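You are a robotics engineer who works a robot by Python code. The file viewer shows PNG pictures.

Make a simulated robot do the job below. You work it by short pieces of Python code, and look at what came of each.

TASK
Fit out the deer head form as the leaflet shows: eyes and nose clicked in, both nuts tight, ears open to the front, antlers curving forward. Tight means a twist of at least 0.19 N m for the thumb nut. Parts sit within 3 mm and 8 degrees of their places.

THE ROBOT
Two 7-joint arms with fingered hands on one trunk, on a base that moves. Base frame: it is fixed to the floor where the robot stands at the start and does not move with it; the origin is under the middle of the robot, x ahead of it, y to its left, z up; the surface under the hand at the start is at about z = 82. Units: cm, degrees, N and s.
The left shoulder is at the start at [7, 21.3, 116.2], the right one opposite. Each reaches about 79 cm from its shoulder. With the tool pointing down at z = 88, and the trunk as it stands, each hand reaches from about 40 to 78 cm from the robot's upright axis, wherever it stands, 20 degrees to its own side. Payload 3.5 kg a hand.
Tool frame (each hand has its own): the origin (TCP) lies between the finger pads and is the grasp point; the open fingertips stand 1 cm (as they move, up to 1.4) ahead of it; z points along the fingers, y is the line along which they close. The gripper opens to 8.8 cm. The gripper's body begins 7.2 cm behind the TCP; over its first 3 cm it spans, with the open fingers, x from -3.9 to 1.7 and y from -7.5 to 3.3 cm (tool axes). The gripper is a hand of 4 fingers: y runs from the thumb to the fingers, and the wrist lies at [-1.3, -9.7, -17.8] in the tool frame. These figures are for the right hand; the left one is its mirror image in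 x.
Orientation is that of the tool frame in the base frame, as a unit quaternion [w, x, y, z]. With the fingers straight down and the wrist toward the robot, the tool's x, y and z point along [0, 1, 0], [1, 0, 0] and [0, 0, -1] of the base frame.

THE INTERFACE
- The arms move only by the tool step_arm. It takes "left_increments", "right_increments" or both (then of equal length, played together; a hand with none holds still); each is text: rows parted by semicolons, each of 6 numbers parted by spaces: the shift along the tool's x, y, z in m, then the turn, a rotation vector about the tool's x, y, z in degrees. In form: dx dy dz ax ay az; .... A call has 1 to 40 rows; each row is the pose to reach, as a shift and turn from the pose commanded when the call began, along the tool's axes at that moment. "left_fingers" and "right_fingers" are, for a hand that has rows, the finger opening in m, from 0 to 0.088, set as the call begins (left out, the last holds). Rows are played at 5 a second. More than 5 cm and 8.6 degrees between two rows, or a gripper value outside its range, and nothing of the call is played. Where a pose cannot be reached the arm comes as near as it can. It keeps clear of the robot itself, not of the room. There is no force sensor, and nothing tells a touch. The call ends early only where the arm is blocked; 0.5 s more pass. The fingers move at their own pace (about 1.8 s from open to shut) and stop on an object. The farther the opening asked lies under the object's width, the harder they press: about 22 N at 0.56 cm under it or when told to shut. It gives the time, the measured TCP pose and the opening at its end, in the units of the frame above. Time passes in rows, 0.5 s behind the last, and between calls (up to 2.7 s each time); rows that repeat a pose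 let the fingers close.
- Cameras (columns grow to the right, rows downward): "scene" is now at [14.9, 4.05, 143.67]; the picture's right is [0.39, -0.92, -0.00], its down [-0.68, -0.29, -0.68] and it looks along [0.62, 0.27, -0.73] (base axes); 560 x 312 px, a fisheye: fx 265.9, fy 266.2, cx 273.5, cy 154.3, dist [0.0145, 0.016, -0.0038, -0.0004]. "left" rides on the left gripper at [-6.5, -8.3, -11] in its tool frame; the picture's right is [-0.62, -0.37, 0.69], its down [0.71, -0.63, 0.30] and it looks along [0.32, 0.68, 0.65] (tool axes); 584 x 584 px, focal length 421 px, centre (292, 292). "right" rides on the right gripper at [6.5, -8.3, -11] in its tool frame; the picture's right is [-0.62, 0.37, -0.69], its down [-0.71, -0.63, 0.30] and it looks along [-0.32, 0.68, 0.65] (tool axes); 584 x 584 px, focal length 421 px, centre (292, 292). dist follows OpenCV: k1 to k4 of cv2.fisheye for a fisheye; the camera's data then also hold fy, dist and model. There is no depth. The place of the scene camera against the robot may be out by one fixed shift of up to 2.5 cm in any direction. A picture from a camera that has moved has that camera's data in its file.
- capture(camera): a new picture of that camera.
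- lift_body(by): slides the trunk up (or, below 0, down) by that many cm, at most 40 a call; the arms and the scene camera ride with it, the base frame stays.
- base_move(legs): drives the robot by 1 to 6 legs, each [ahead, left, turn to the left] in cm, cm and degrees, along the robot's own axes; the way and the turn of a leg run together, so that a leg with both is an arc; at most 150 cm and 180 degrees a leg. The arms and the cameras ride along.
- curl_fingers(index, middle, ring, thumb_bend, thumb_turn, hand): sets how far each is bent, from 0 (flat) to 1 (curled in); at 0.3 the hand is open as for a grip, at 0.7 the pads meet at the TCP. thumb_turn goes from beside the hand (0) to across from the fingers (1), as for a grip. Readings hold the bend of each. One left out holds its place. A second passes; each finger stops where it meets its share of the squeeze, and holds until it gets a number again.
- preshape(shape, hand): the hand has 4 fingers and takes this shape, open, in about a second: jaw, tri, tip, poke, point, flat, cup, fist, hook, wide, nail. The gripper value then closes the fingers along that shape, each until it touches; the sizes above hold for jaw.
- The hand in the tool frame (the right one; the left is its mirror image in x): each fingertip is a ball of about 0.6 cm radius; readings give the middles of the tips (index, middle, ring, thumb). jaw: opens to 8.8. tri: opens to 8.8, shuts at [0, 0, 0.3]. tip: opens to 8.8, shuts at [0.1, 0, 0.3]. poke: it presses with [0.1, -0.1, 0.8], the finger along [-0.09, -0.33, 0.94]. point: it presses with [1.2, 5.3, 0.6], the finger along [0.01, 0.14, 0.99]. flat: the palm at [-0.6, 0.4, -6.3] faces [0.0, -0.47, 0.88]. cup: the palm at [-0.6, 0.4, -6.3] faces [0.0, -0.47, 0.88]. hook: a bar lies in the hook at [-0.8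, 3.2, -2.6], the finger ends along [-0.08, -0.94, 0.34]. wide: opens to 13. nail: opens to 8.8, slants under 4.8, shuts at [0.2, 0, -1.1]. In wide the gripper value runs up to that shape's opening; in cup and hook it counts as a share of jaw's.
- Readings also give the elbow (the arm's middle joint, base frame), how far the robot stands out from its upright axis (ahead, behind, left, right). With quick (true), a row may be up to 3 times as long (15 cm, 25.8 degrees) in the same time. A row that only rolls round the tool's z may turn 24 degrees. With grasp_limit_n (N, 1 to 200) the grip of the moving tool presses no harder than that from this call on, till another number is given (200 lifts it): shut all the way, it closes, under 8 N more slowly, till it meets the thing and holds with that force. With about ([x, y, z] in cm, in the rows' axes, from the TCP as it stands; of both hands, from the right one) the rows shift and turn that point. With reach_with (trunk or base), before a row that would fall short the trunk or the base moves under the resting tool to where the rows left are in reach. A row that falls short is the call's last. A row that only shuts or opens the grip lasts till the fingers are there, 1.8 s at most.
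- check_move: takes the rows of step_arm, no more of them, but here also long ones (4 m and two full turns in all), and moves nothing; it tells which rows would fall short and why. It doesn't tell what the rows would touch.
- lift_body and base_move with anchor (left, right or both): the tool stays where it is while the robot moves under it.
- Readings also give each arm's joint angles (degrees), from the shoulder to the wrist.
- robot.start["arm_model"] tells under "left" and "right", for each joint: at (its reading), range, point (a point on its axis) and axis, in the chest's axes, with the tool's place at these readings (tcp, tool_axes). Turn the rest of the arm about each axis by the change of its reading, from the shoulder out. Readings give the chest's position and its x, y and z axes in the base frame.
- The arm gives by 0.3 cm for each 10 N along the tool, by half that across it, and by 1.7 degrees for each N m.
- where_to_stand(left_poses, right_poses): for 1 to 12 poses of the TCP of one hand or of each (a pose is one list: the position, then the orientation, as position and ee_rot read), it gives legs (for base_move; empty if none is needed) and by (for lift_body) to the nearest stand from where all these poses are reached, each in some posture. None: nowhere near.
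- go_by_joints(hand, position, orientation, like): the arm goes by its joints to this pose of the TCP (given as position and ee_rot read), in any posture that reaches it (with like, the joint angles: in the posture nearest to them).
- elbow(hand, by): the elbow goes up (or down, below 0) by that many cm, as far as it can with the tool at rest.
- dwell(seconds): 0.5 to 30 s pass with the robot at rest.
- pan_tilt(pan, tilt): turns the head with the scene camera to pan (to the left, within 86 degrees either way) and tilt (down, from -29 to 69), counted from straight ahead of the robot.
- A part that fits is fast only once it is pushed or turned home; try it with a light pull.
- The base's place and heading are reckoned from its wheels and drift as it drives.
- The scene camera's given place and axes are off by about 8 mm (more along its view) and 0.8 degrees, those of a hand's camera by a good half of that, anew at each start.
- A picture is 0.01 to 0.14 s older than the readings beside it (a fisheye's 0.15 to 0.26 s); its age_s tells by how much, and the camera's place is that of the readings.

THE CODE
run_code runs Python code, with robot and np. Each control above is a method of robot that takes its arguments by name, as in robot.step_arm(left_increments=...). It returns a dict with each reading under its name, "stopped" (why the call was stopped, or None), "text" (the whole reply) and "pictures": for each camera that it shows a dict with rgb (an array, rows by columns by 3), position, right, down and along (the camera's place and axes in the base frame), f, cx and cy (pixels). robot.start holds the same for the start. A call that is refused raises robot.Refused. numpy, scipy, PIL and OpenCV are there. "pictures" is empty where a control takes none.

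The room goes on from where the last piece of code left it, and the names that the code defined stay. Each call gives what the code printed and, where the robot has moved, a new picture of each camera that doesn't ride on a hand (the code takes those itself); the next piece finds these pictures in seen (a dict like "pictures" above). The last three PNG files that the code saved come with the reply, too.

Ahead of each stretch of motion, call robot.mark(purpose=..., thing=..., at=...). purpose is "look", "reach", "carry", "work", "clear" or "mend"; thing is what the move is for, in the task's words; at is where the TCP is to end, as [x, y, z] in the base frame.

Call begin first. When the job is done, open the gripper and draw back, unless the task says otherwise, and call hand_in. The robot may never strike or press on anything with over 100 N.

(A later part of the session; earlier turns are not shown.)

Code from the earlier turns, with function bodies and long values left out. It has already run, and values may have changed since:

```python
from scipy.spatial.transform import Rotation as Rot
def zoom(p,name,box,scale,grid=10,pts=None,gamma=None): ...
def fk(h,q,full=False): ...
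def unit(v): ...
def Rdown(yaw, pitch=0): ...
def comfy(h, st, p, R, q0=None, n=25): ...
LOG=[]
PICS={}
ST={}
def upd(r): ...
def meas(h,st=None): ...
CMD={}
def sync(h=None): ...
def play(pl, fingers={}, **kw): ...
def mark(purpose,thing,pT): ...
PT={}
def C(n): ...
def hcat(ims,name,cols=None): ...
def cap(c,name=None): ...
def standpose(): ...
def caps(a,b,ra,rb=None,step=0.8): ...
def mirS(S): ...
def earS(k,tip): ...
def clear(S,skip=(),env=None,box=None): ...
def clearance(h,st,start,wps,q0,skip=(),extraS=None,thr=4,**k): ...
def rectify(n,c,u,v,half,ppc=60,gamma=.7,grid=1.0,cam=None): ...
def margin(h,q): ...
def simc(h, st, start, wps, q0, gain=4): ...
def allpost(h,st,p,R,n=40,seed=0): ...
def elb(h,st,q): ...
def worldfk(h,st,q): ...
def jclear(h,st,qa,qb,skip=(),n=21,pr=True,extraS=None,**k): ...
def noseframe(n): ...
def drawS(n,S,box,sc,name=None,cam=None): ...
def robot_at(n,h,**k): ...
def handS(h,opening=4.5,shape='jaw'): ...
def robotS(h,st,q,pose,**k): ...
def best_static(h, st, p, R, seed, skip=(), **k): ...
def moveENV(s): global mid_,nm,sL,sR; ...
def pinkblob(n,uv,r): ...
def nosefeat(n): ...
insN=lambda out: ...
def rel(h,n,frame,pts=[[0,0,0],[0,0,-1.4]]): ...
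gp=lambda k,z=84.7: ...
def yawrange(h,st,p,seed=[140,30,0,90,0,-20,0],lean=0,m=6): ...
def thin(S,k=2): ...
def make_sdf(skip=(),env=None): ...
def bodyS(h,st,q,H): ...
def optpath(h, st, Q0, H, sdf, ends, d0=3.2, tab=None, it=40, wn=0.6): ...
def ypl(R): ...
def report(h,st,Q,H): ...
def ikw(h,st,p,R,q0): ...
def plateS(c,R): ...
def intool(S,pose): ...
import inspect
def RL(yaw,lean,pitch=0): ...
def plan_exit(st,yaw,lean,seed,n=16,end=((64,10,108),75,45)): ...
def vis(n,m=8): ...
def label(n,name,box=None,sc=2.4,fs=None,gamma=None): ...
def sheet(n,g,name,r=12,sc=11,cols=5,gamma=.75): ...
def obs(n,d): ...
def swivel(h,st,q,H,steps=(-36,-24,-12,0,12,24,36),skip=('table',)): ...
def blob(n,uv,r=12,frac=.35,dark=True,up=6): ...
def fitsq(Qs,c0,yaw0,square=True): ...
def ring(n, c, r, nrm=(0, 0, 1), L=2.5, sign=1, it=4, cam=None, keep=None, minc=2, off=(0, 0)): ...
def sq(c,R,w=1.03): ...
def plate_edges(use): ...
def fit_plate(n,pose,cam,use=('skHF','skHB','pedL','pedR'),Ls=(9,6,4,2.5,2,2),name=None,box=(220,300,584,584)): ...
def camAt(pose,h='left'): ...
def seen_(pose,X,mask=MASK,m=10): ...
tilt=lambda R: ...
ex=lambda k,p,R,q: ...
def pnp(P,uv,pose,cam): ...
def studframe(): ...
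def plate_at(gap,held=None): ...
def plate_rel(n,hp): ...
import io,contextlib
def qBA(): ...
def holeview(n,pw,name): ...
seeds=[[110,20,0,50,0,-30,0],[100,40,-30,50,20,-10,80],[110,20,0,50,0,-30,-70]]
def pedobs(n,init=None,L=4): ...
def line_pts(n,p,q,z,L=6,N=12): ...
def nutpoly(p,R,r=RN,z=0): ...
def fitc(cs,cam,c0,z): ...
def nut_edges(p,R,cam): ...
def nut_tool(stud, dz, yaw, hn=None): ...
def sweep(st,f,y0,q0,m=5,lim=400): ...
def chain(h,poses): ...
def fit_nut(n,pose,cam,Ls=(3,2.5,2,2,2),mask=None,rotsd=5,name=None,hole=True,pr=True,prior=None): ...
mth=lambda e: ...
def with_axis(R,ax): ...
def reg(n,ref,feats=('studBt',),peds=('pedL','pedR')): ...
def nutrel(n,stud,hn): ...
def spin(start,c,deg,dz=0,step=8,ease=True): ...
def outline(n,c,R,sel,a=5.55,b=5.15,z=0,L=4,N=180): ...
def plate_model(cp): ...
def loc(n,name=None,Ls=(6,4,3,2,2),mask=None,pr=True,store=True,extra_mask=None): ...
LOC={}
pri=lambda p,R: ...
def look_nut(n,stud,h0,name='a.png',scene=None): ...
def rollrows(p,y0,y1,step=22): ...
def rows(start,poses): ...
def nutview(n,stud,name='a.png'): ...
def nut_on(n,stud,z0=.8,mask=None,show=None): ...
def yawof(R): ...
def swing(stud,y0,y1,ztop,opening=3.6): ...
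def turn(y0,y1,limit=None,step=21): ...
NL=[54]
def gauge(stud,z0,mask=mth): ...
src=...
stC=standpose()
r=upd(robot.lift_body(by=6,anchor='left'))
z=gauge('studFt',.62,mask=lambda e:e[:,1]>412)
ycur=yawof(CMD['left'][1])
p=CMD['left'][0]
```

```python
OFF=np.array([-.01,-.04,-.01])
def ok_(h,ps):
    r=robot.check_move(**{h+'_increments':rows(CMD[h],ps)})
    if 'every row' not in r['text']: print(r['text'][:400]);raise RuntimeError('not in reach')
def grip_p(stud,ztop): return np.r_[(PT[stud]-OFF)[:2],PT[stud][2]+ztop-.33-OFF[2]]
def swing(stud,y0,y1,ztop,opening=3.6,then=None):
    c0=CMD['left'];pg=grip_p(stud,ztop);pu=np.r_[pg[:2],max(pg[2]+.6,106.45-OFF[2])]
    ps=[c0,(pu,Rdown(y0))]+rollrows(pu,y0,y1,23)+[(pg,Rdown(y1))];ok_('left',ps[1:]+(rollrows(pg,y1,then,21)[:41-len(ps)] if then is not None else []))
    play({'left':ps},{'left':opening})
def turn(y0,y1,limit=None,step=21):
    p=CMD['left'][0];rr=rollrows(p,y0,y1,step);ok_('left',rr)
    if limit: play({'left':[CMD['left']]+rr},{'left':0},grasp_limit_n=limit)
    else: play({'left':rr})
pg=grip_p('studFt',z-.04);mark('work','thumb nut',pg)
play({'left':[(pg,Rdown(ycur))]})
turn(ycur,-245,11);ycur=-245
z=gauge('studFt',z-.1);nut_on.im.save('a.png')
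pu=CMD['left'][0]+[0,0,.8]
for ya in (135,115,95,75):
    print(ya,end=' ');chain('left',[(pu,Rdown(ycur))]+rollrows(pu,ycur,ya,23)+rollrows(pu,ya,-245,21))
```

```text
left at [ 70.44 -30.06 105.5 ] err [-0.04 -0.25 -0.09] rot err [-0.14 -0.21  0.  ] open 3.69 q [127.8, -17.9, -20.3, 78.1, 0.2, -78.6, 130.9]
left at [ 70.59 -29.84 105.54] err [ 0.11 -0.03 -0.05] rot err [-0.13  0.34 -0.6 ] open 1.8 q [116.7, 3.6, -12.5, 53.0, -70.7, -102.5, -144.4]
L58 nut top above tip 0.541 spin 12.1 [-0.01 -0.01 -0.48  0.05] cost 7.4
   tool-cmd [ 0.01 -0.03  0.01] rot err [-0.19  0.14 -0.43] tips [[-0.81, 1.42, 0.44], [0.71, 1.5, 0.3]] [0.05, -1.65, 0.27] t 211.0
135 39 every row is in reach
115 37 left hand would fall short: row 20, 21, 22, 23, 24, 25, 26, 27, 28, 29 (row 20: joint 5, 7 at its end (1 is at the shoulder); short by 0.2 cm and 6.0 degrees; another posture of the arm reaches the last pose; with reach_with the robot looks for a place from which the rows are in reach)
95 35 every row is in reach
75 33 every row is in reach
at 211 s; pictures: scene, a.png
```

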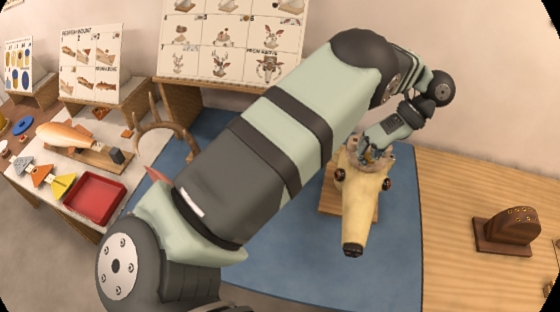

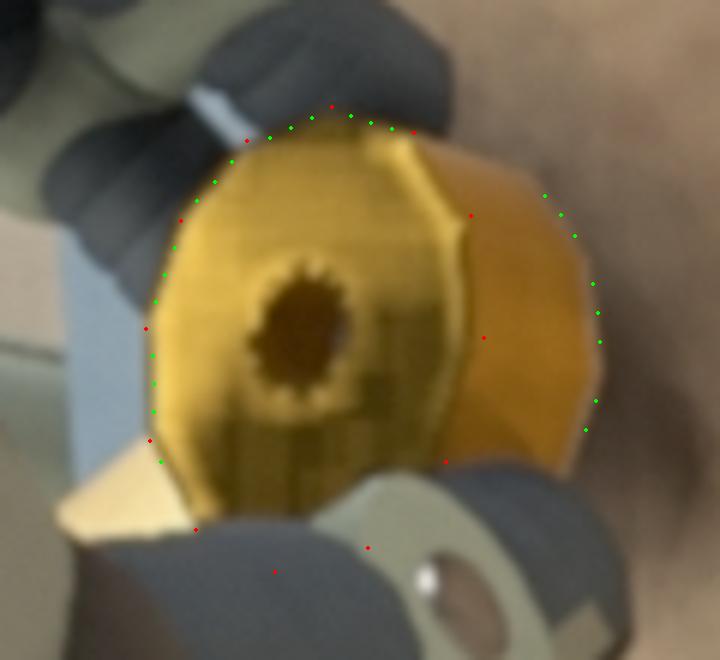

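```python
YA=90
swing('studFt',ycur,YA,z-.04,then=-245);turn(YA,-245,11);ycur=-245
z=gauge('studFt',z-.1);i0=nut_on.im
ims=[]
for n,P in (('R34',PT['nut1']),('R34',PT['old_nut2']),('L13',PT['old_nut2']),('R5',PT['nut1'])):
    c=C(n);d=unit(P-c['position']);u=unit(np.cross(d,[0,0,1]));v=np.cross(u,d);print(n,'elev',np.degrees(np.arcsin(-d[2])).round(1),np.linalg.norm(P-c['position']).round())
    ims.append(rectify(n,P-[0,0,.8],u,v,2,110,grid=.5,gamma=.6))
hcat(ims+[i0.resize((440,403))],'a.png',3)
```

```text
left at [ 70.61 -29.87 105.5 ] err [ 0.13 -0.06 -0.  ] rot err [-0.09  0.13  0.06] open 3.62 q [122.3, -10.7, 3.1, 67.7, 72.3, -68.8, 73.3]
left at [ 70.54 -29.97 105.47] err [ 0.06 -0.16 -0.03] rot err [-0.01  0.46 -0.6 ] open 1.71 q [117.0, 2.8, -13.5, 53.5, -69.1, -101.5, -146.6]
L59 nut top above tip 0.434 spin 12.9 [-0.01 -0.01 -0.42 -0.1 ] cost 7.9
   tool-cmd [ 0.03 -0.07  0.03] rot err [-0.1   0.14 -0.36] tips [[-0.71, 1.62, 0.24], [0.74, 1.49, 0.34]] [-0.03, -1.59, 0.17] t 220.9
R34 elev 10.1 94.0
R34 elev 10.7 88.0
L13 elev 29.8 42.0
R5 elev 24.3 63.0
at 221 s; pictures: scene, a.png
```

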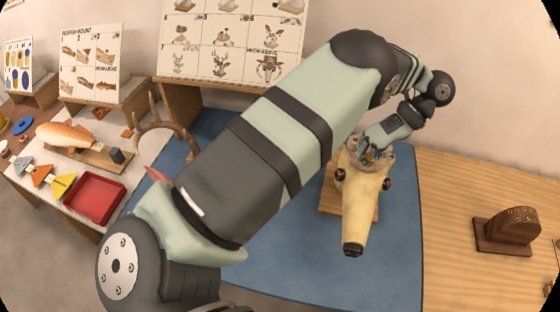

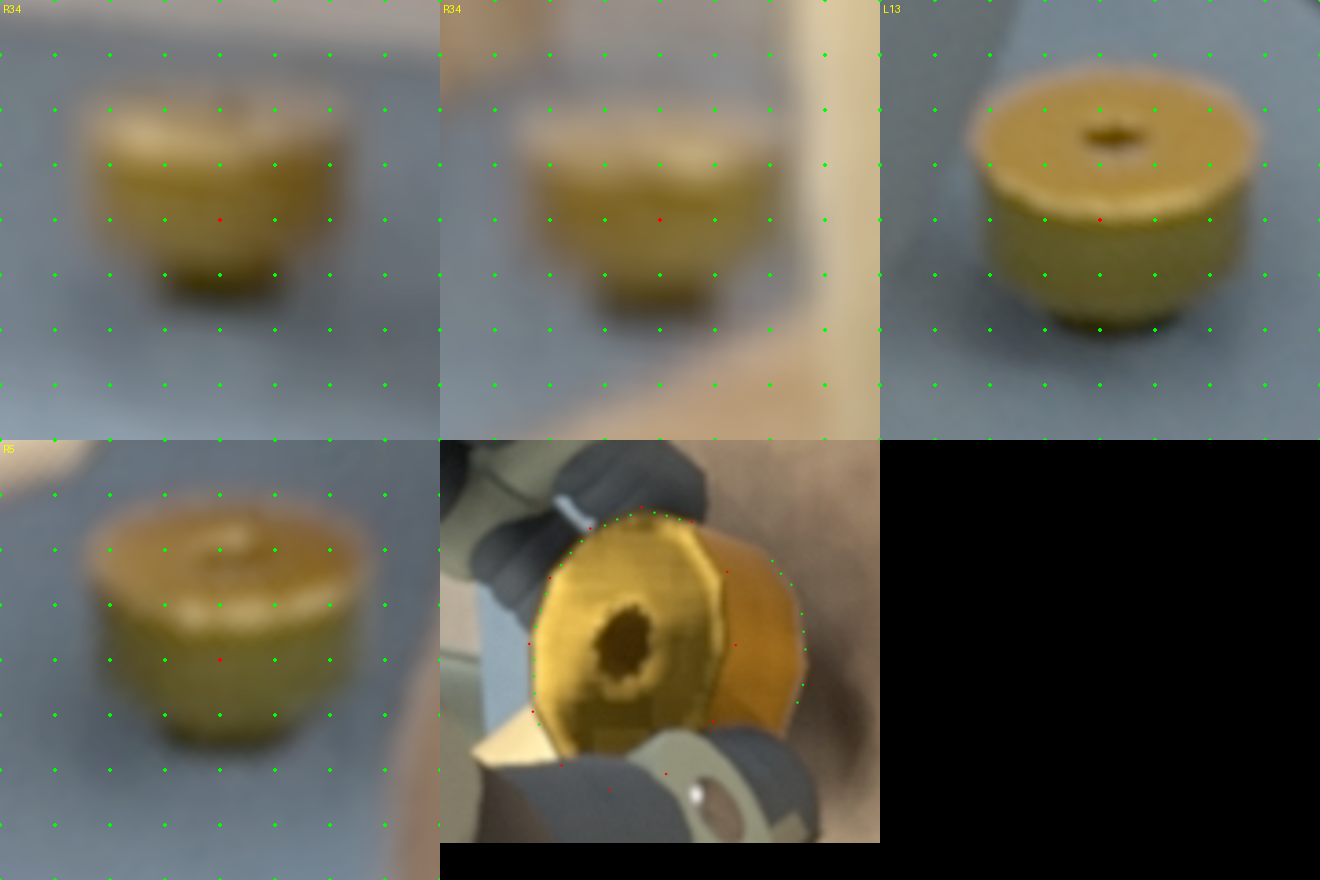

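```python
swing('studFt',ycur,YA,z-.04,then=-245);turn(YA,-80,11);z=gauge('studFt',z-.05);i0=nut_on.im
turn(-80,-245);ycur=-245;z=gauge('studFt',z-.05)
hcat([i0,nut_on.im],'a.png')
```

```text
left at [ 70.52 -29.95 105.47] err [ 0.05 -0.15  0.07] rot err [-0.18 -0.32 -0.07] open 3.54 q [122.8, -10.4, 3.9, 68.3, 72.3, -68.0, 73.8]
left at [ 70.44 -29.86 105.43] err [-0.04 -0.06  0.03] rot err [-0.24 -0.09 -0.18] open 1.84 q [151.3, 32.6, -4.0, 108.5, -8.0, -19.8, -62.0]
L60 nut top above tip 0.437 spin 21.4 [ 0.01  0.01 -0.45 -0.15] cost 9.2
   tool-cmd [-0.01 -0.07 -0.03] rot err [-0.14 -0.21 -0.21] tips [[-0.78, 1.45, 0.28], [0.82, 1.5, 0.32]] [0.04, -1.58, 0.23] t 229.6
left at [ 70.32 -30.   105.44] err [-0.16 -0.2   0.04] rot err [-0.23  0.11 -0.45] open 1.76 q [116.5, 3.0, -13.6, 53.2, -70.8, -101.2, -144.7]
L61 nut top above tip 0.373 spin 21.3 [-0.01 -0.02 -0.39 -0.04] cost 7.1
   tool-cmd [-0.06 -0.11  0.06] rot err [-0.22 -0.06 -0.36] tips [[-0.77, 1.58, 0.35], [0.65, 1.49, 0.41]] [-0.25, -1.63, 0.27] t 231.9
at 232 s; pictures: scene, a.png
```

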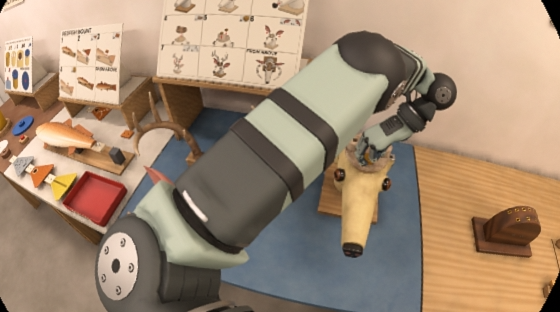

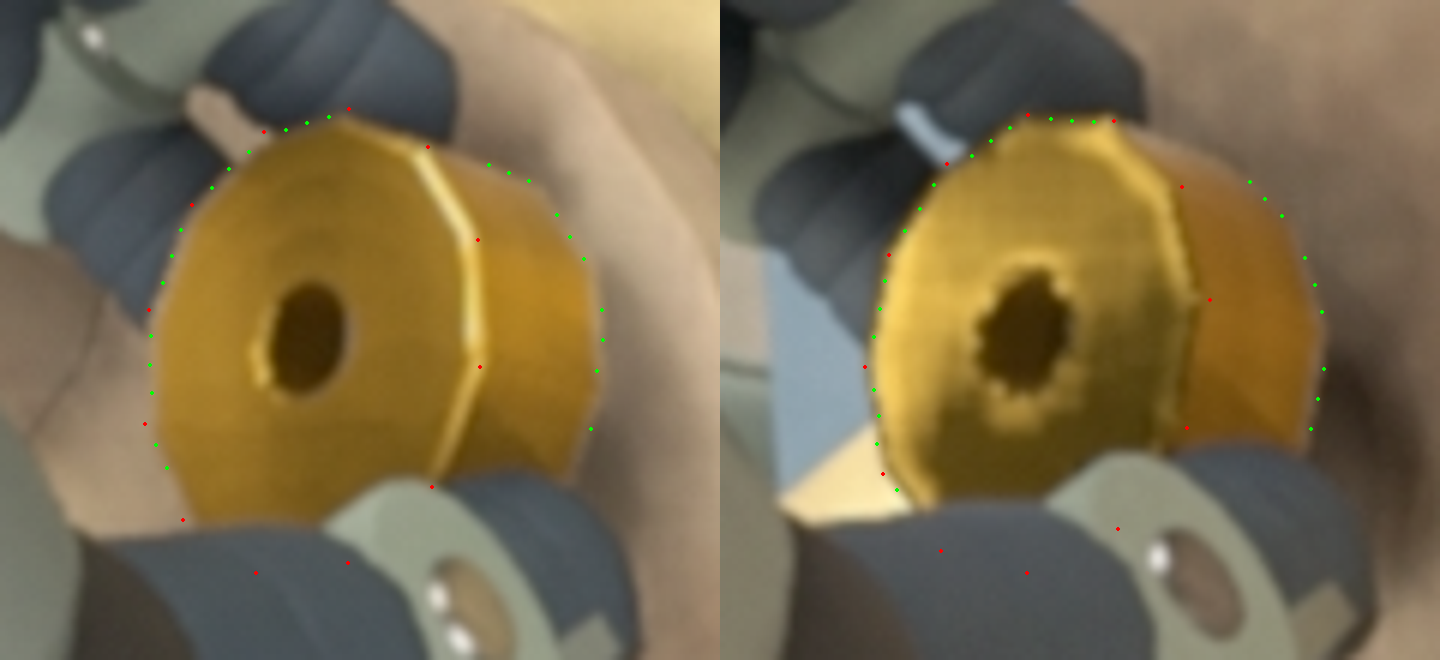

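```python
swing('studFt',ycur,-20,z+.1,then=-120);ycur=-20
mo=lambda e:e[:,1]>412
z=gauge('studFt',z,mask=mo);ims=[nut_on.im]
play({'left':[CMD['left']]},{'left':0},grasp_limit_n=200)
z=gauge('studFt',z);ims.append(nut_on.im)
turn(ycur,ycur-20,step=8);ycur-=20
z=gauge('studFt',z);ims.append(nut_on.im)
hcat(ims,'a.png',2)
```

```text
left at [ 70.57 -29.74 105.44] err [ 0.09  0.06 -0.04] rot err [-0.15  0.06 -0.37] open 3.6 q [150.7, 23.4, 14.2, 120.2, 33.7, 7.4, 3.2]
L62 nut top above tip 0.405 spin 21.8 [ 0.   -0.01 -0.27 -0.47] cost 17.6
   tool-cmd [ 0.02 -0.12  0.03] rot err [-0.11  0.02 -0.38] tips [[-0.75, 2.39, 0.24], [0.86, 2.45, 0.24]] [-0.02, -2.47, 0.3] t 236.8
left at [ 70.47 -29.81 105.42] err [-0.01 -0.01 -0.06] rot err [-0.15  0.06 -0.37] open 1.69 q [150.6, 23.4, 14.2, 120.3, 33.6, 7.5, 3.2]
L63 nut top above tip 0.425 spin 20.3 [-0.    0.   -0.44 -0.06] cost 10.0
   tool-cmd [-0.06 -0.1   0.  ] rot err [-0.1   0.06 -0.42] tips [[-0.92, 1.37, 0.3], [0.78, 1.38, 0.29]] [-0.03, -1.62, 0.21] t 238.3
left at [ 70.64 -29.71 105.42] err [ 0.16  0.1  -0.06] rot err [ 0.03 -0.11  0.11] open 1.54 q [153.1, 31.7, 9.4, 119.4, 21.7, 5.1, -23.8]
L64 nut top above tip 0.450 spin 22.3 [ 0.    0.05 -0.22 -0.01] cost 12.1
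   tool-cmd [0.11 0.08 0.05] rot err [ 0.03 -0.06  0.05] tips [[-0.72, 1.48, 0.32], [0.77, 1.2, 0.32]] [-0.63, -1.63, 0.12] t 239.5
at 239 s; pictures: scene, a.png
```

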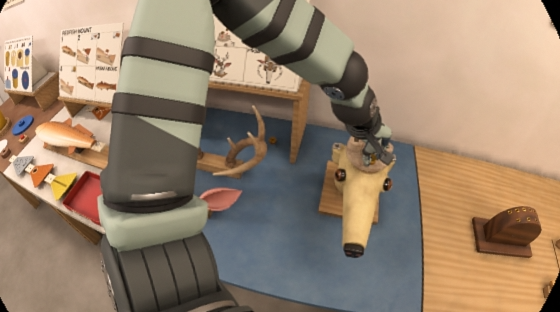

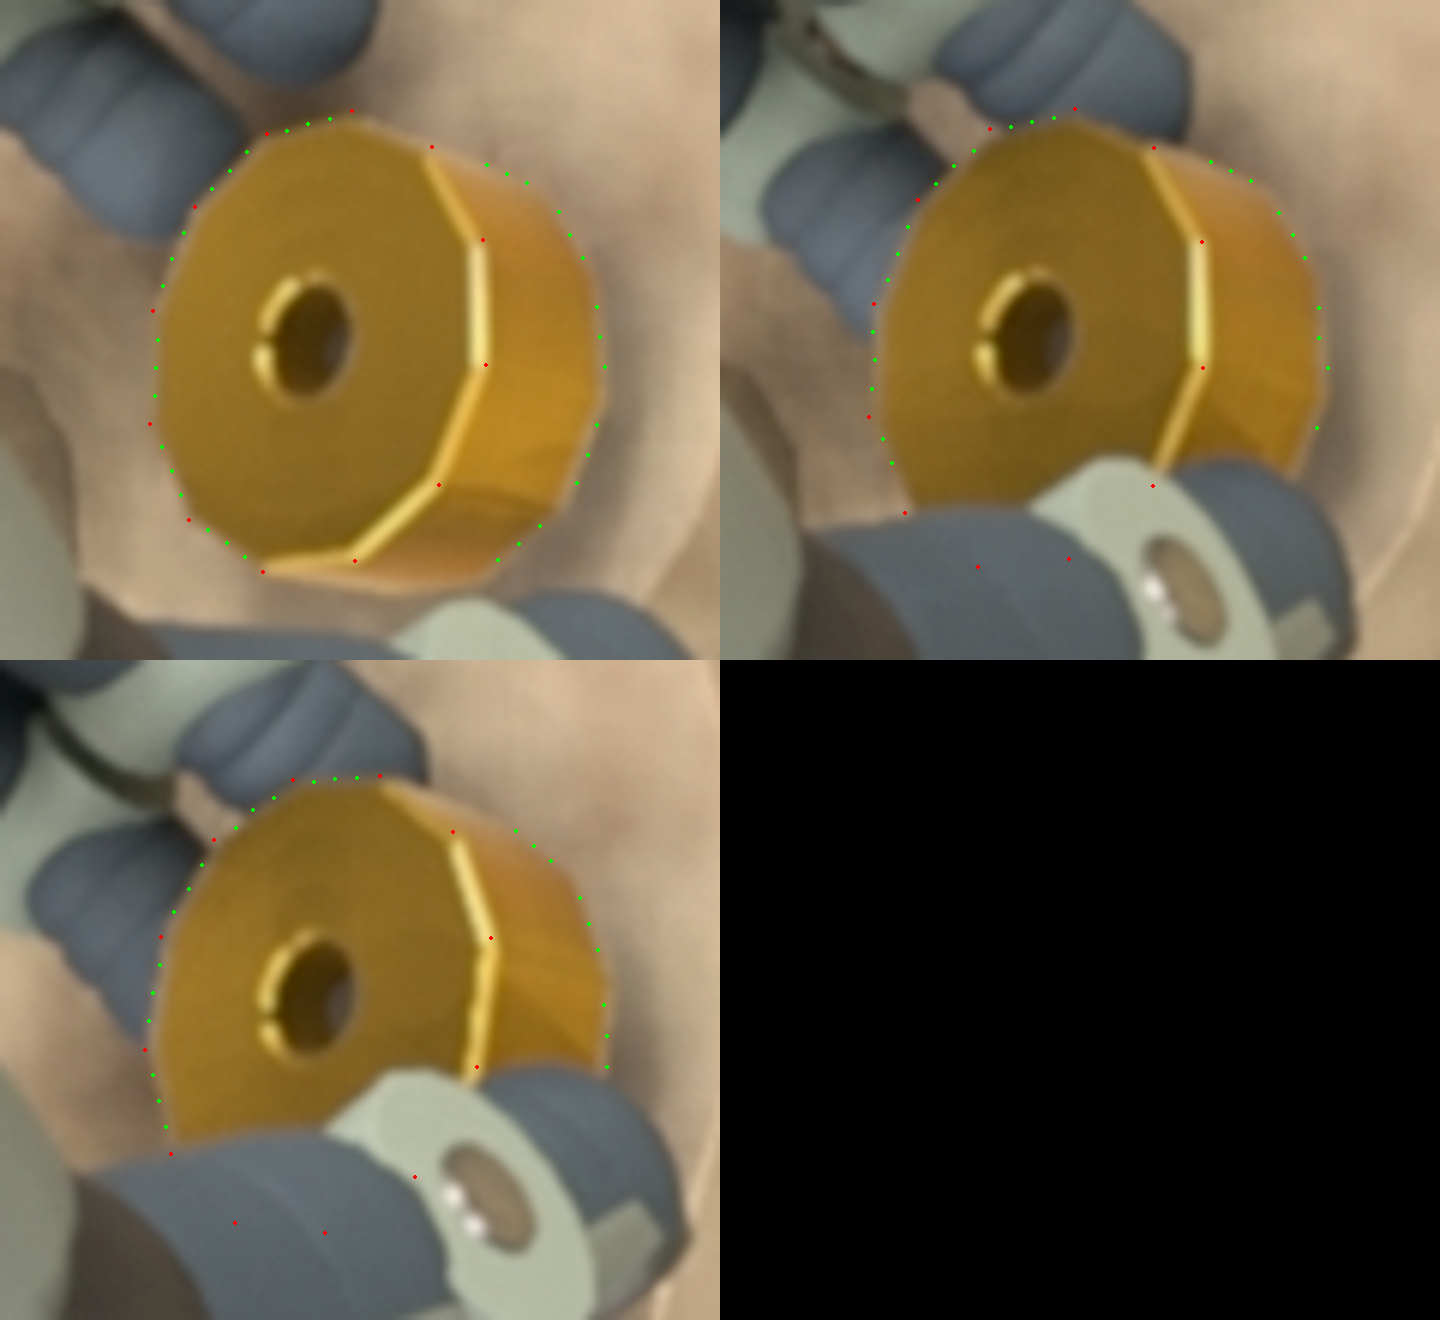

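```python
ims=[]
turn(ycur,ycur-15,step=6);ycur-=15
z=gauge('studFt',.41,mask=lambda e:e[:,1]>388);ims.append(nut_on.im)
ims.append(zoom(PICS['L%d'%NL[0]],None,(200,270,420,480),3.2,0,gamma=.8))
hcat(ims,'a.png',2)
```

```text
left at [ 70.62 -29.74 105.4 ] err [ 0.15  0.06 -0.08] rot err [-0.21 -0.14  0.12] open 1.53 q [153.5, 37.4, 7.4, 116.6, 14.8, -1.6, -42.7]
L65 nut top above tip 0.388 spin 9.8 [ 0.    0.01 -0.19 -0.27] cost 9.4
   tool-cmd [ 0.06 -0.04 -0.03] rot err [-0.14 -0.14  0.07] tips [[-0.83, 1.49, 0.28], [0.89, 1.15, 0.31]] [-0.57, -1.64, 0.25] t 240.7
at 241 s; pictures: scene, a.png
```

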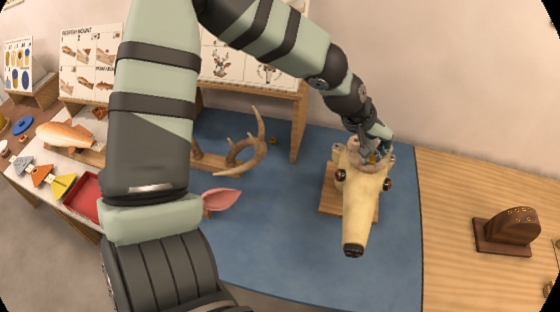

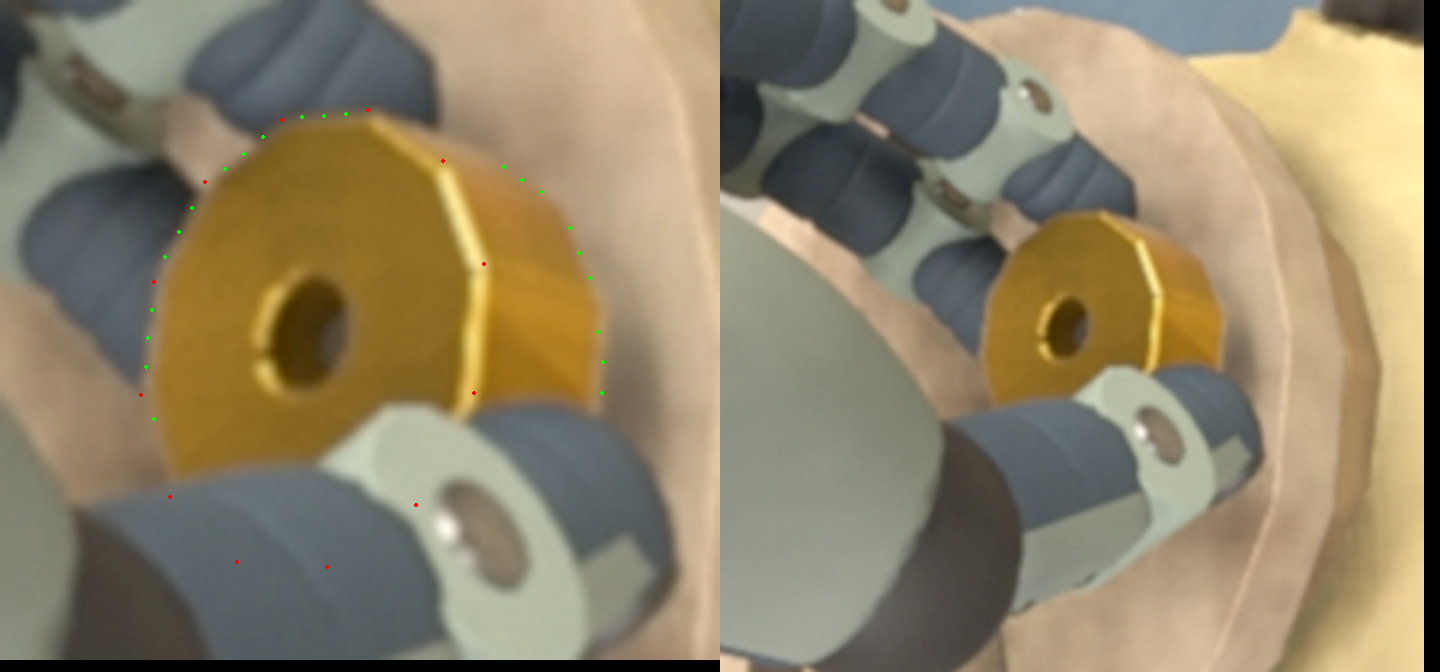

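```python
ims=[]
turn(ycur,ycur-25,step=7);ycur-=25
z=gauge('studFt',.40,mask=lambda e:e[:,1]>385);ims.append(nut_on.im)
ims.append(zoom(PICS['L%d'%NL[0]],None,(200,270,420,480),3.2,0,gamma=.8))
hcat(ims,'a.png',2)
```

```text
left at [ 70.17 -29.91 105.42] err [-0.3  -0.11 -0.06] rot err [-0.09  0.24  0.08] open 1.54 q [150.9, 40.4, 5.1, 108.5, 4.7, -19.8, -66.6]
L66 nut top above tip 0.380 spin 22.6 [-0.   -0.    0.39 -0.25] cost 8.1
   tool-cmd [-0.4  -0.21  0.05] rot err [-0.03  0.13  0.  ] tips [[-0.8, 1.07, 0.25], [0.8, 1.41, 0.28]] [-0.17, -1.62, 0.22] t 242.1
at 242 s; pictures: scene, a.png
```

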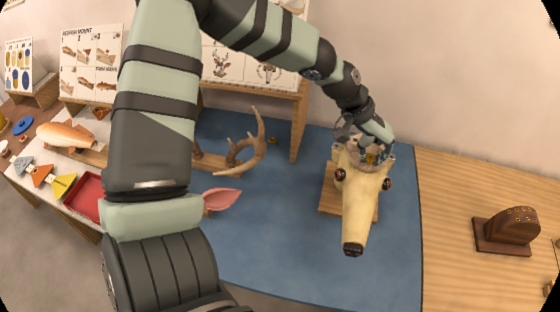

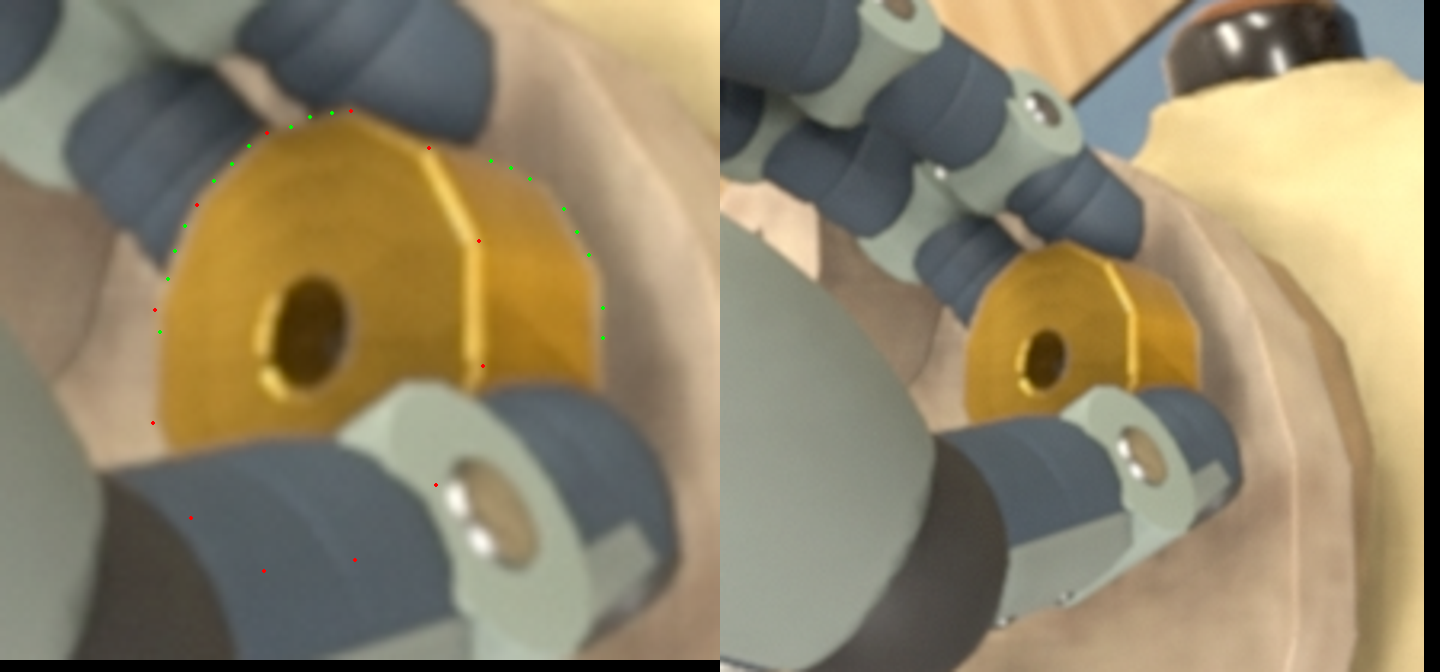

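```python
nA='L%d'%NL[0];qA=np.array(ST['left_joint angles'])
play({'left':[CMD['left']]},{'left':3.6})
z=gauge('studFt',.40,mask=mo);nB='L%d'%NL[0];nut_on.im.save('a.png')
def spring(nA,nB):
    (ta,Ra),(tb,Rb)=LOC[nA],LOC[nB];print('give: shift (tool axes)',(Rb.T@(ta-tb)).round(3),'turn (tool axes)',(Rb.T@Rot.from_matrix(Ra@Rb.T).as_rotvec(degrees=True)).round(3),'dq',(np.array(PICS[nA]['st']['left_joint angles'])-PICS[nB]['st']['left_joint angles']).round(1))
spring(nA,nB)
for n in ['L60']+['L%d'%k for k in range(62,NL[0]+1)]:
    s=PICS[n]['st'];q=np.array(s['left_joint angles']);p,R=worldfk('left',standpose(),q);print(n,q,'fk yaw %.2f'%yawof(R),'read %.2f'%yawof(meas('left',s)[1]),'loc %.2f'%yawof(LOC[n][1]),s['left_opening'])
```

```text
left at [ 70.61 -29.89 105.56] err [ 0.13 -0.09  0.08] rot err [ 0.    0.   -0.18] open 3.69 q [151.0, 40.4, 5.0, 108.1, 4.7, -20.1, -66.8]
L67 nut top above tip 0.363 spin 22.4 [ 0.01  0.01 -0.37 -0.33] cost 15.1
   tool-cmd [ 0.06 -0.16  0.02] rot err [ 0.05 -0.11 -0.07] tips [[-0.69, 2.4, 0.37], [0.79, 2.35, 0.38]] [-0.03, -2.45, 0.23] t 243.6
give: shift (tool axes) [-0.46 -0.03 -0.03] turn (tool axes) [-0.04 -0.25 -0.07] dq [-0.1  0.   0.1  0.4  0.   0.3  0.2]
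L60 [151.3  32.6  -4.  108.5  -8.  -19.8 -62. ] fk yaw -80.24 read -80.18 loc -80.21 1.84
L62 [150.7  23.4  14.2 120.2  33.7   7.4   3.2] fk yaw -20.25 read -20.37 loc -20.38 3.6
L63 [150.6  23.4  14.2 120.3  33.6   7.5   3.2] fk yaw -20.35 read -20.37 loc -20.42 1.69
L64 [153.1  31.7   9.4 119.4  21.7   5.1 -23.8] fk yaw -40.00 read -39.89 loc -39.95 1.54
L65 [153.5  37.4   7.4 116.6  14.8  -1.6 -42.7] fk yaw -54.97 read -54.88 loc -54.93 1.53
L66 [150.9  40.4   5.1 108.5   4.7 -19.8 -66.6] fk yaw -79.98 read -79.92 loc -80.00 1.54
L67 [151.   40.4   5.  108.1   4.7 -20.1 -66.8] fk yaw -80.00 read -80.18 loc -80.07 3.69
at 244 s; pictures: scene, a.png
```

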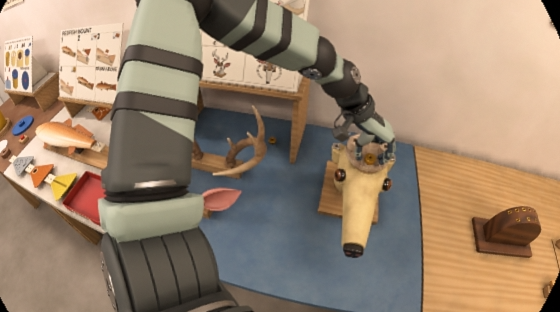

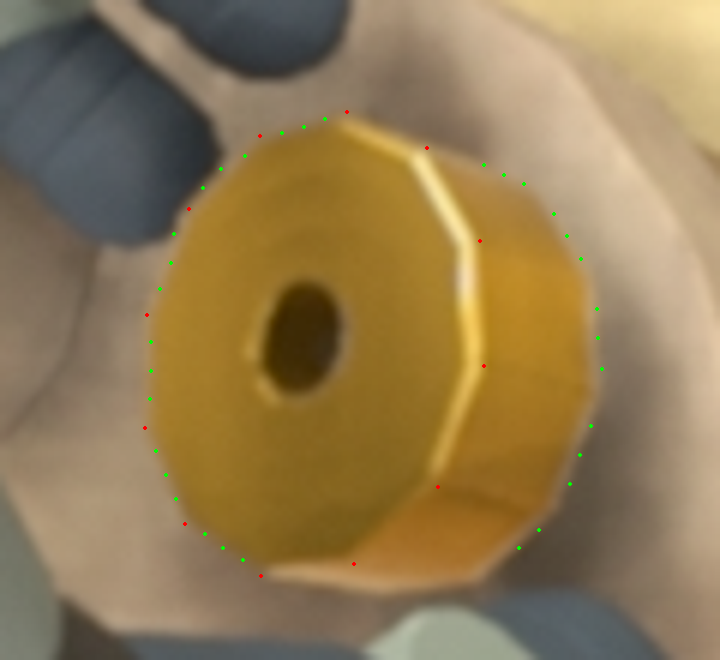

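```python
q=np.array(ST['left_joint angles']);p,R,pts,axs=fk('left',q,True)
for i in range(7):
    ax=R.T@axs[i];r=R.T@(pts[i]-p);print(i+1,'axis',ax.round(2),'nearest point to TCP',(r-ax*(r@ax)).round(1),'lever for Fx,Fy,Fz',np.cross(ax,-r).round(1))
q0=np.array(robot.start['left_joint angles']) if 'left_joint angles' in robot.start else None;print(q0)
p,R,pts,axs=fk('left',q0,True)
for i in range(7):
    ax=R.T@axs[i];r=R.T@(pts[i]-p);print(i+1,'axis',ax.round(2),'lever',np.cross(ax,-r).round(1))
# readings at rest: noise of the joints
print([L['left_joint angles'] for L in LOG[-3:]]);print(np.std([L['right_joint angles'] for L in LOG[-25:] if 'right_joint angles' in L],axis=0).round(2))
```

```text
1 axis [-0.76  0.65  0.  ] nearest point to TCP [-28.4 -32.8 -16.6] lever for Fx,Fy,Fz [ 10.8  12.5 -43.4]
2 axis [-0.57 -0.66 -0.49] nearest point to TCP [-6.7  1.5  5.8] lever for Fx,Fy,Fz [ 3.1 -6.6  5.3]
3 axis [-0.73  0.14  0.67] nearest point to TCP [-26.4 -30.2 -22.5] lever for Fx,Fy,Fz [-16.9  34.1 -25.9]
4 axis [ 0.42 -0.68  0.61] nearest point to TCP [ -8.  -33.9 -32.3] lever for Fx,Fy,Fz [-42.4  -8.7  19.6]
5 axis [ 0.86  0.09 -0.5 ] nearest point to TCP [ -8.9 -15.4 -18.1] lever for Fx,Fy,Fz [  9.2 -20.   12.5]
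6 axis [-0.39  0.73 -0.55] nearest point to TCP [  2.1 -11.3 -16.5] lever for Fx,Fy,Fz [18.4  7.7 -2.9]
7 axis [-0.  -0.6 -0.8] nearest point to TCP [ 1.3  2.4 -1.8] lever for Fx,Fy,Fz [-3.   1.  -0.8]
[168.2 -10.3 -74.2 115.6 -64.5 -32.9 -17.1]
1 axis [-1.  0.  0.] lever [ -0.   -4.  -28.2]
2 axis [-0.   -0.98 -0.21] lever [ 9.8 -3.9 18.3]
3 axis [ 0.18 -0.2   0.96] lever [-26.3  18.7   8.9]
4 axis [ 0.27 -0.93 -0.25] lever [-17.7 -11.8  25.5]
5 axis [ 0.25  0.31 -0.92] lever [21.4 -4.9  4.1]
6 axis [-0.96  0.23 -0.18] lever [ 5.9 17.2 -9. ]
7 axis [-0.  -0.6 -0.8] lever [-3.   1.  -0.8]
[[153.5, 37.4, 7.4, 116.6, 14.8, -1.6, -42.7], [150.9, 40.4, 5.1, 108.5, 4.7, -19.8, -66.6], [151.0, 40.4, 5.0, 108.1, 4.7, -20.1, -66.8]]
[1.04 0.19 1.07 0.15 0.31 0.1  0.09]
at 244 s; pictures: none, as the robot has not moved
```

```python
def g2(stud,z0=.39,ref=None):
    NL[0]+=1;n='L%d'%NL[0];cap('left',n);loc(n,pr=False);t,R=LOC[n]
    b=io.StringIO()
    with contextlib.redirect_stdout(b): nut_on(n,stud,z0=z0,mask=lambda e:e[:,1]>385)
    e=Rot.from_matrix(R@CMD['left'][1].T).as_rotvec(degrees=True);f=ST['left_fingertips']
    print(n,'yaw %.0f'%yawof(CMD['left'][1]),b.getvalue().split('spin')[1][:5],'| lag %.2f (read %.2f)'%(e[2],(yawof(meas('left')[1])-yawof(CMD['left'][1])+180)%360-180),'tilt',(R.T@e)[:2].round(2),'shift',(R.T@(t-CMD['left'][0])).round(2),'tips',[x[:2] for x in (f[0],f[1],f[3])])
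    return nut_on.im
def quiet(f,*a,**k):
    with contextlib.redirect_stdout(io.StringIO()): return f(*a,**k)
p=CMD['left'][0]+CMD['left'][1]@[.12,0,.04]+[-.06,.12,0]
quiet(play,{'left':[(p,Rdown(ycur))]});ims=[g2('studFt')]
quiet(play,{'left':[CMD['left']]},{'left':0});ims.append(g2('studFt'))
for d in (14,8):
    quiet(turn,ycur,ycur-d,step=6);ycur-=d;ims.append(g2('studFt'))
hcat(ims,'a.png',2)
```

```text
L68 yaw -80  3.5  | lag -0.06 (read -0.18) tilt [0.08 0.09] shift [-0.03  0.22  0.01] tips [[-0.69, 2.4], [0.79, 2.35], [-0.03, -2.45]]
L69 yaw -80  20.8 | lag -0.08 (read -0.18) tilt [0.06 0.05] shift [ 0.02  0.15 -0.01] tips [[-0.83, 1.58], [0.68, 1.38], [0.03, -1.55]]
L70 yaw -94  23.9 | lag 0.10 (read 0.11) tilt [-0.33  0.05] shift [ 0.11  0.13 -0.07] tips [[-0.74, 1.64], [0.71, 1.32], [-0.4, -1.45]]
L71 yaw -102  22.8 | lag 0.47 (read 0.48) tilt [-0.19  0.01] shift [ 0.21  0.14 -0.02] tips [[-0.74, 1.64], [0.74, 1.3], [-0.52, -1.51]]
at 248 s; pictures: scene, a.png
```

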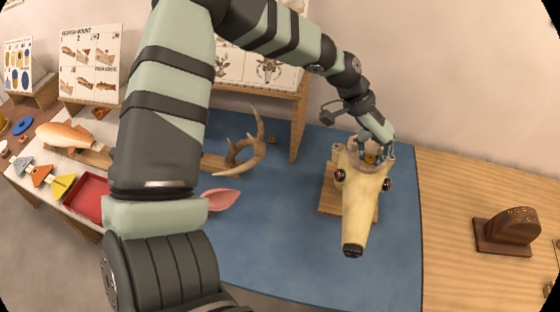

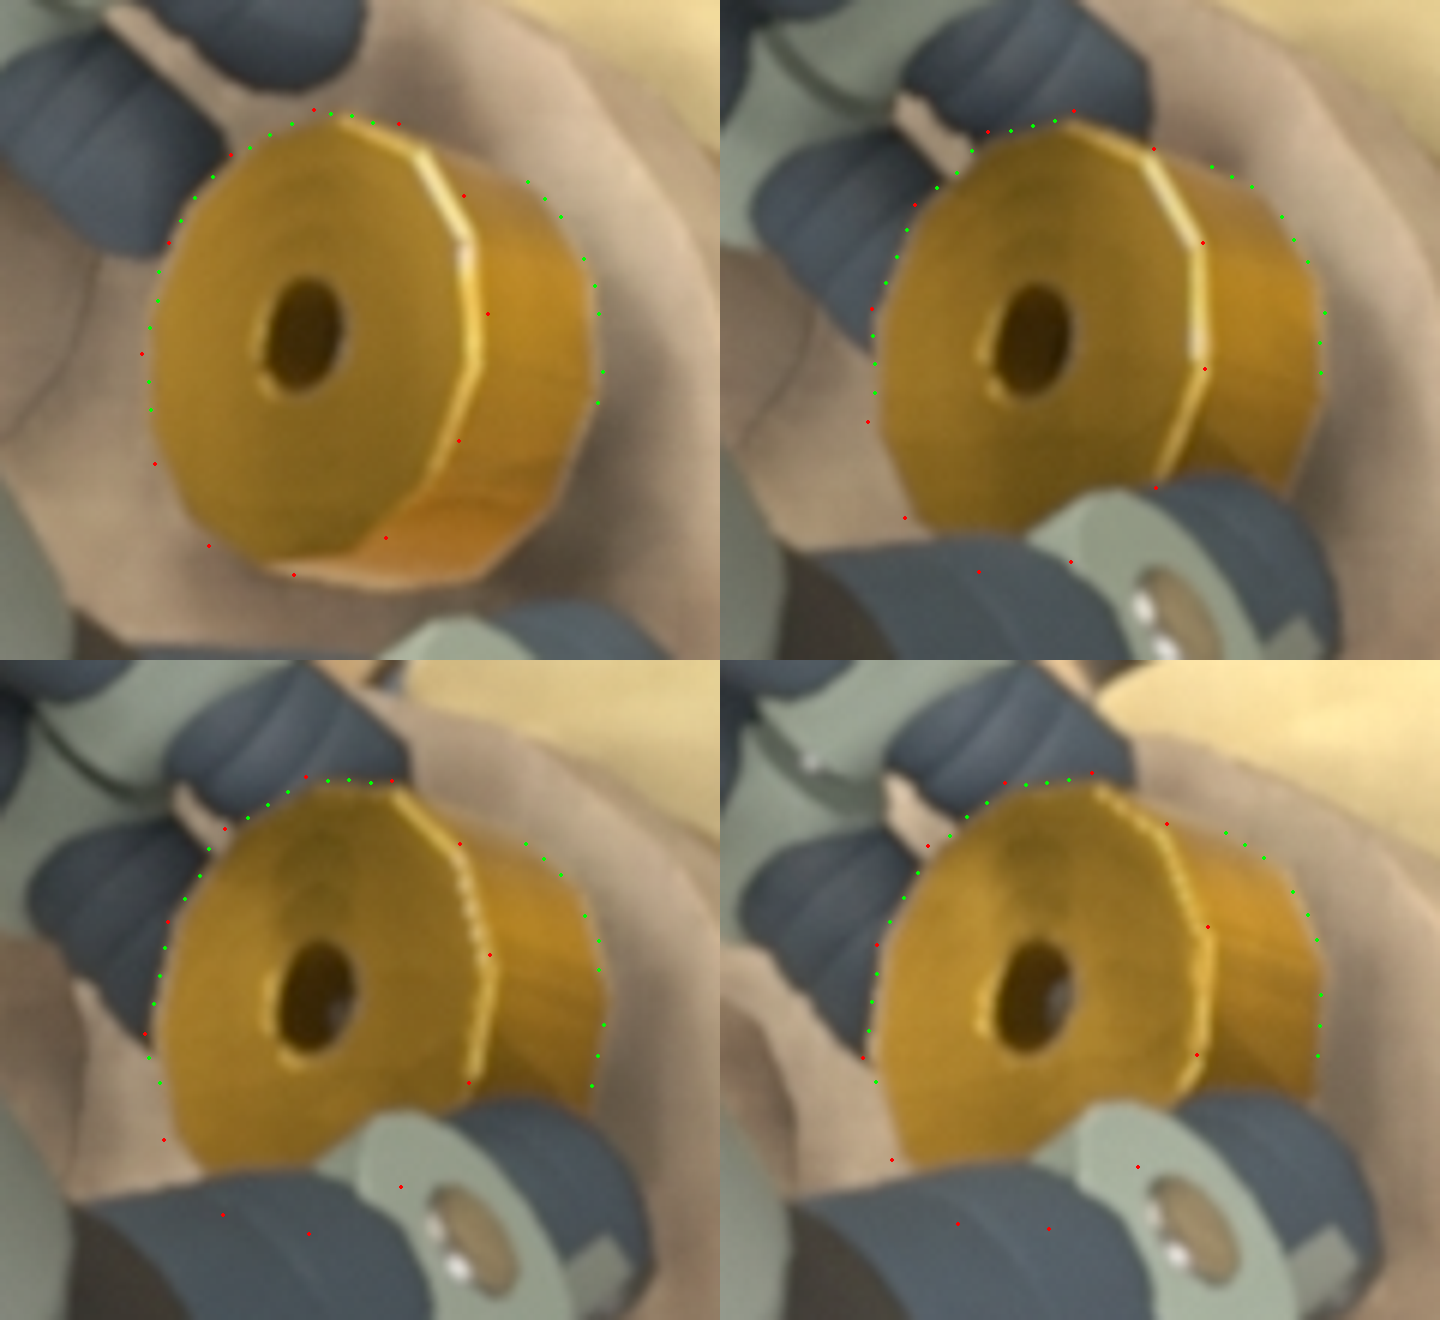

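```python
nA='L%d'%NL[0]
mark('clear','thumb nut',CMD['left'][0])
quiet(play,{'left':[CMD['left']]},{'left':3.7});im=g2('studFt');spring(nA,'L%d'%NL[0]);nut_on('L%d'%NL[0],'studFt',z0=.38,mask=mo,show='a.png')
```

```text
L72 yaw -102  19.7 | lag -0.27 (read -0.32) tilt [-0.17 -0.09] shift [-0.05  0.15 -0.08] tips [[-0.82, 2.44], [0.68, 2.42], [-0.15, -2.44]]
give: shift (tool axes) [ 0.27 -0.01  0.06] turn (tool axes) [-0.02  0.11 -0.74] dq [ 0.3  0.1 -0.2  0.2  0.1  0.3  0.2]
L72 nut top above tip 0.398 spin 28.5 [-0.02 -0.01 -0.09 -0.41] cost 22.5
at 249 s; pictures: scene, a.png
```

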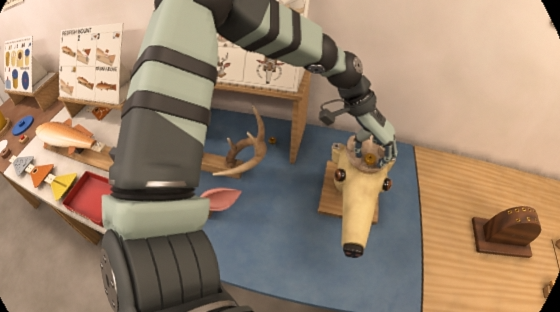

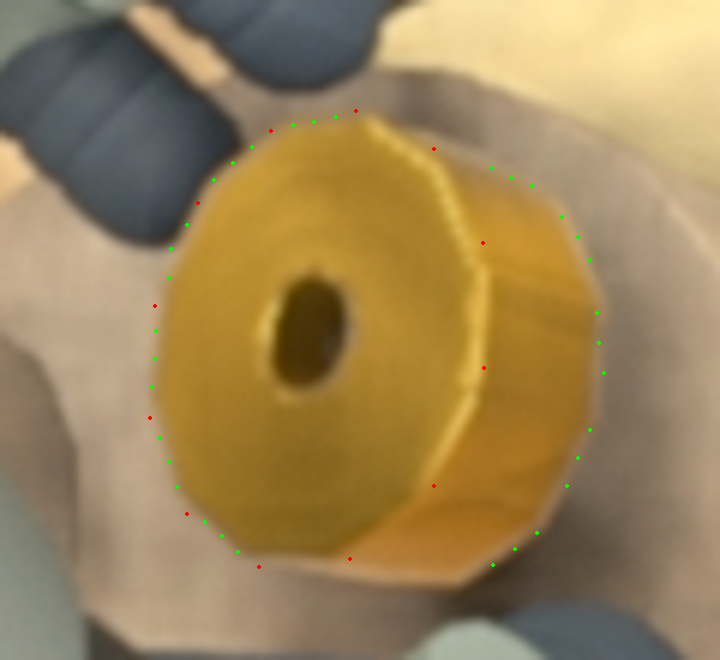

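```python
import inspect
cap('scene','S33');cap('left','L73');NL[0]=73
from PIL import Image
Image.fromarray(PICS['S33']['rgb']).resize((1680,936),Image.LANCZOS).save('a.png')
Image.fromarray(PICS['L73']['rgb']).save('b.png')
print(ST['left_joint angles'],standpose(),CMD['left'][0],yawof(CMD['left'][1]))
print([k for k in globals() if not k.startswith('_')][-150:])
```

```text
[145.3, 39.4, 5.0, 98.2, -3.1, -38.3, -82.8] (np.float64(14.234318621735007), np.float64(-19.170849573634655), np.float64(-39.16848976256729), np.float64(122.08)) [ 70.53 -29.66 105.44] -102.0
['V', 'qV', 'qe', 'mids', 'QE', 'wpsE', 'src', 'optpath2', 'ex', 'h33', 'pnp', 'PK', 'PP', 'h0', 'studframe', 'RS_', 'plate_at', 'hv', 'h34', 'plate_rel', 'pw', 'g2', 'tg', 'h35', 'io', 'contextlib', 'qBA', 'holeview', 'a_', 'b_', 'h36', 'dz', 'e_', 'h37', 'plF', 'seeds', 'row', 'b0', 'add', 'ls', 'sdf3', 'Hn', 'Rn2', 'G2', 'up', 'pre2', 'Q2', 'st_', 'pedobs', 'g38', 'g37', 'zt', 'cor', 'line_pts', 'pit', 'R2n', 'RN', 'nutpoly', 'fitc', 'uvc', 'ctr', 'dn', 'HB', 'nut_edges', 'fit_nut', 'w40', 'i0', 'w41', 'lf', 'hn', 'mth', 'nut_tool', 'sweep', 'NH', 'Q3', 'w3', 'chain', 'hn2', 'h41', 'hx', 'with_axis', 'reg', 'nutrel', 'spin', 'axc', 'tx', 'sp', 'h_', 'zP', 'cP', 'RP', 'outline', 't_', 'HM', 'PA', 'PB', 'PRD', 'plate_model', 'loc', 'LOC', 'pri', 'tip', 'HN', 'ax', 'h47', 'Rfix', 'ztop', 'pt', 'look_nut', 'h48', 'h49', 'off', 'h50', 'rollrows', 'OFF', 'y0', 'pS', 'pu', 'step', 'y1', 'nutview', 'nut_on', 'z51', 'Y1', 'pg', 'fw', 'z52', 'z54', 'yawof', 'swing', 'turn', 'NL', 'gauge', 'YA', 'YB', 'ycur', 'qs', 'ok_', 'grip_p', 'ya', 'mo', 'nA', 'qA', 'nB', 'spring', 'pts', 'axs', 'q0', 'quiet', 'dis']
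at 249 s; pictures: a.png, b.png
```

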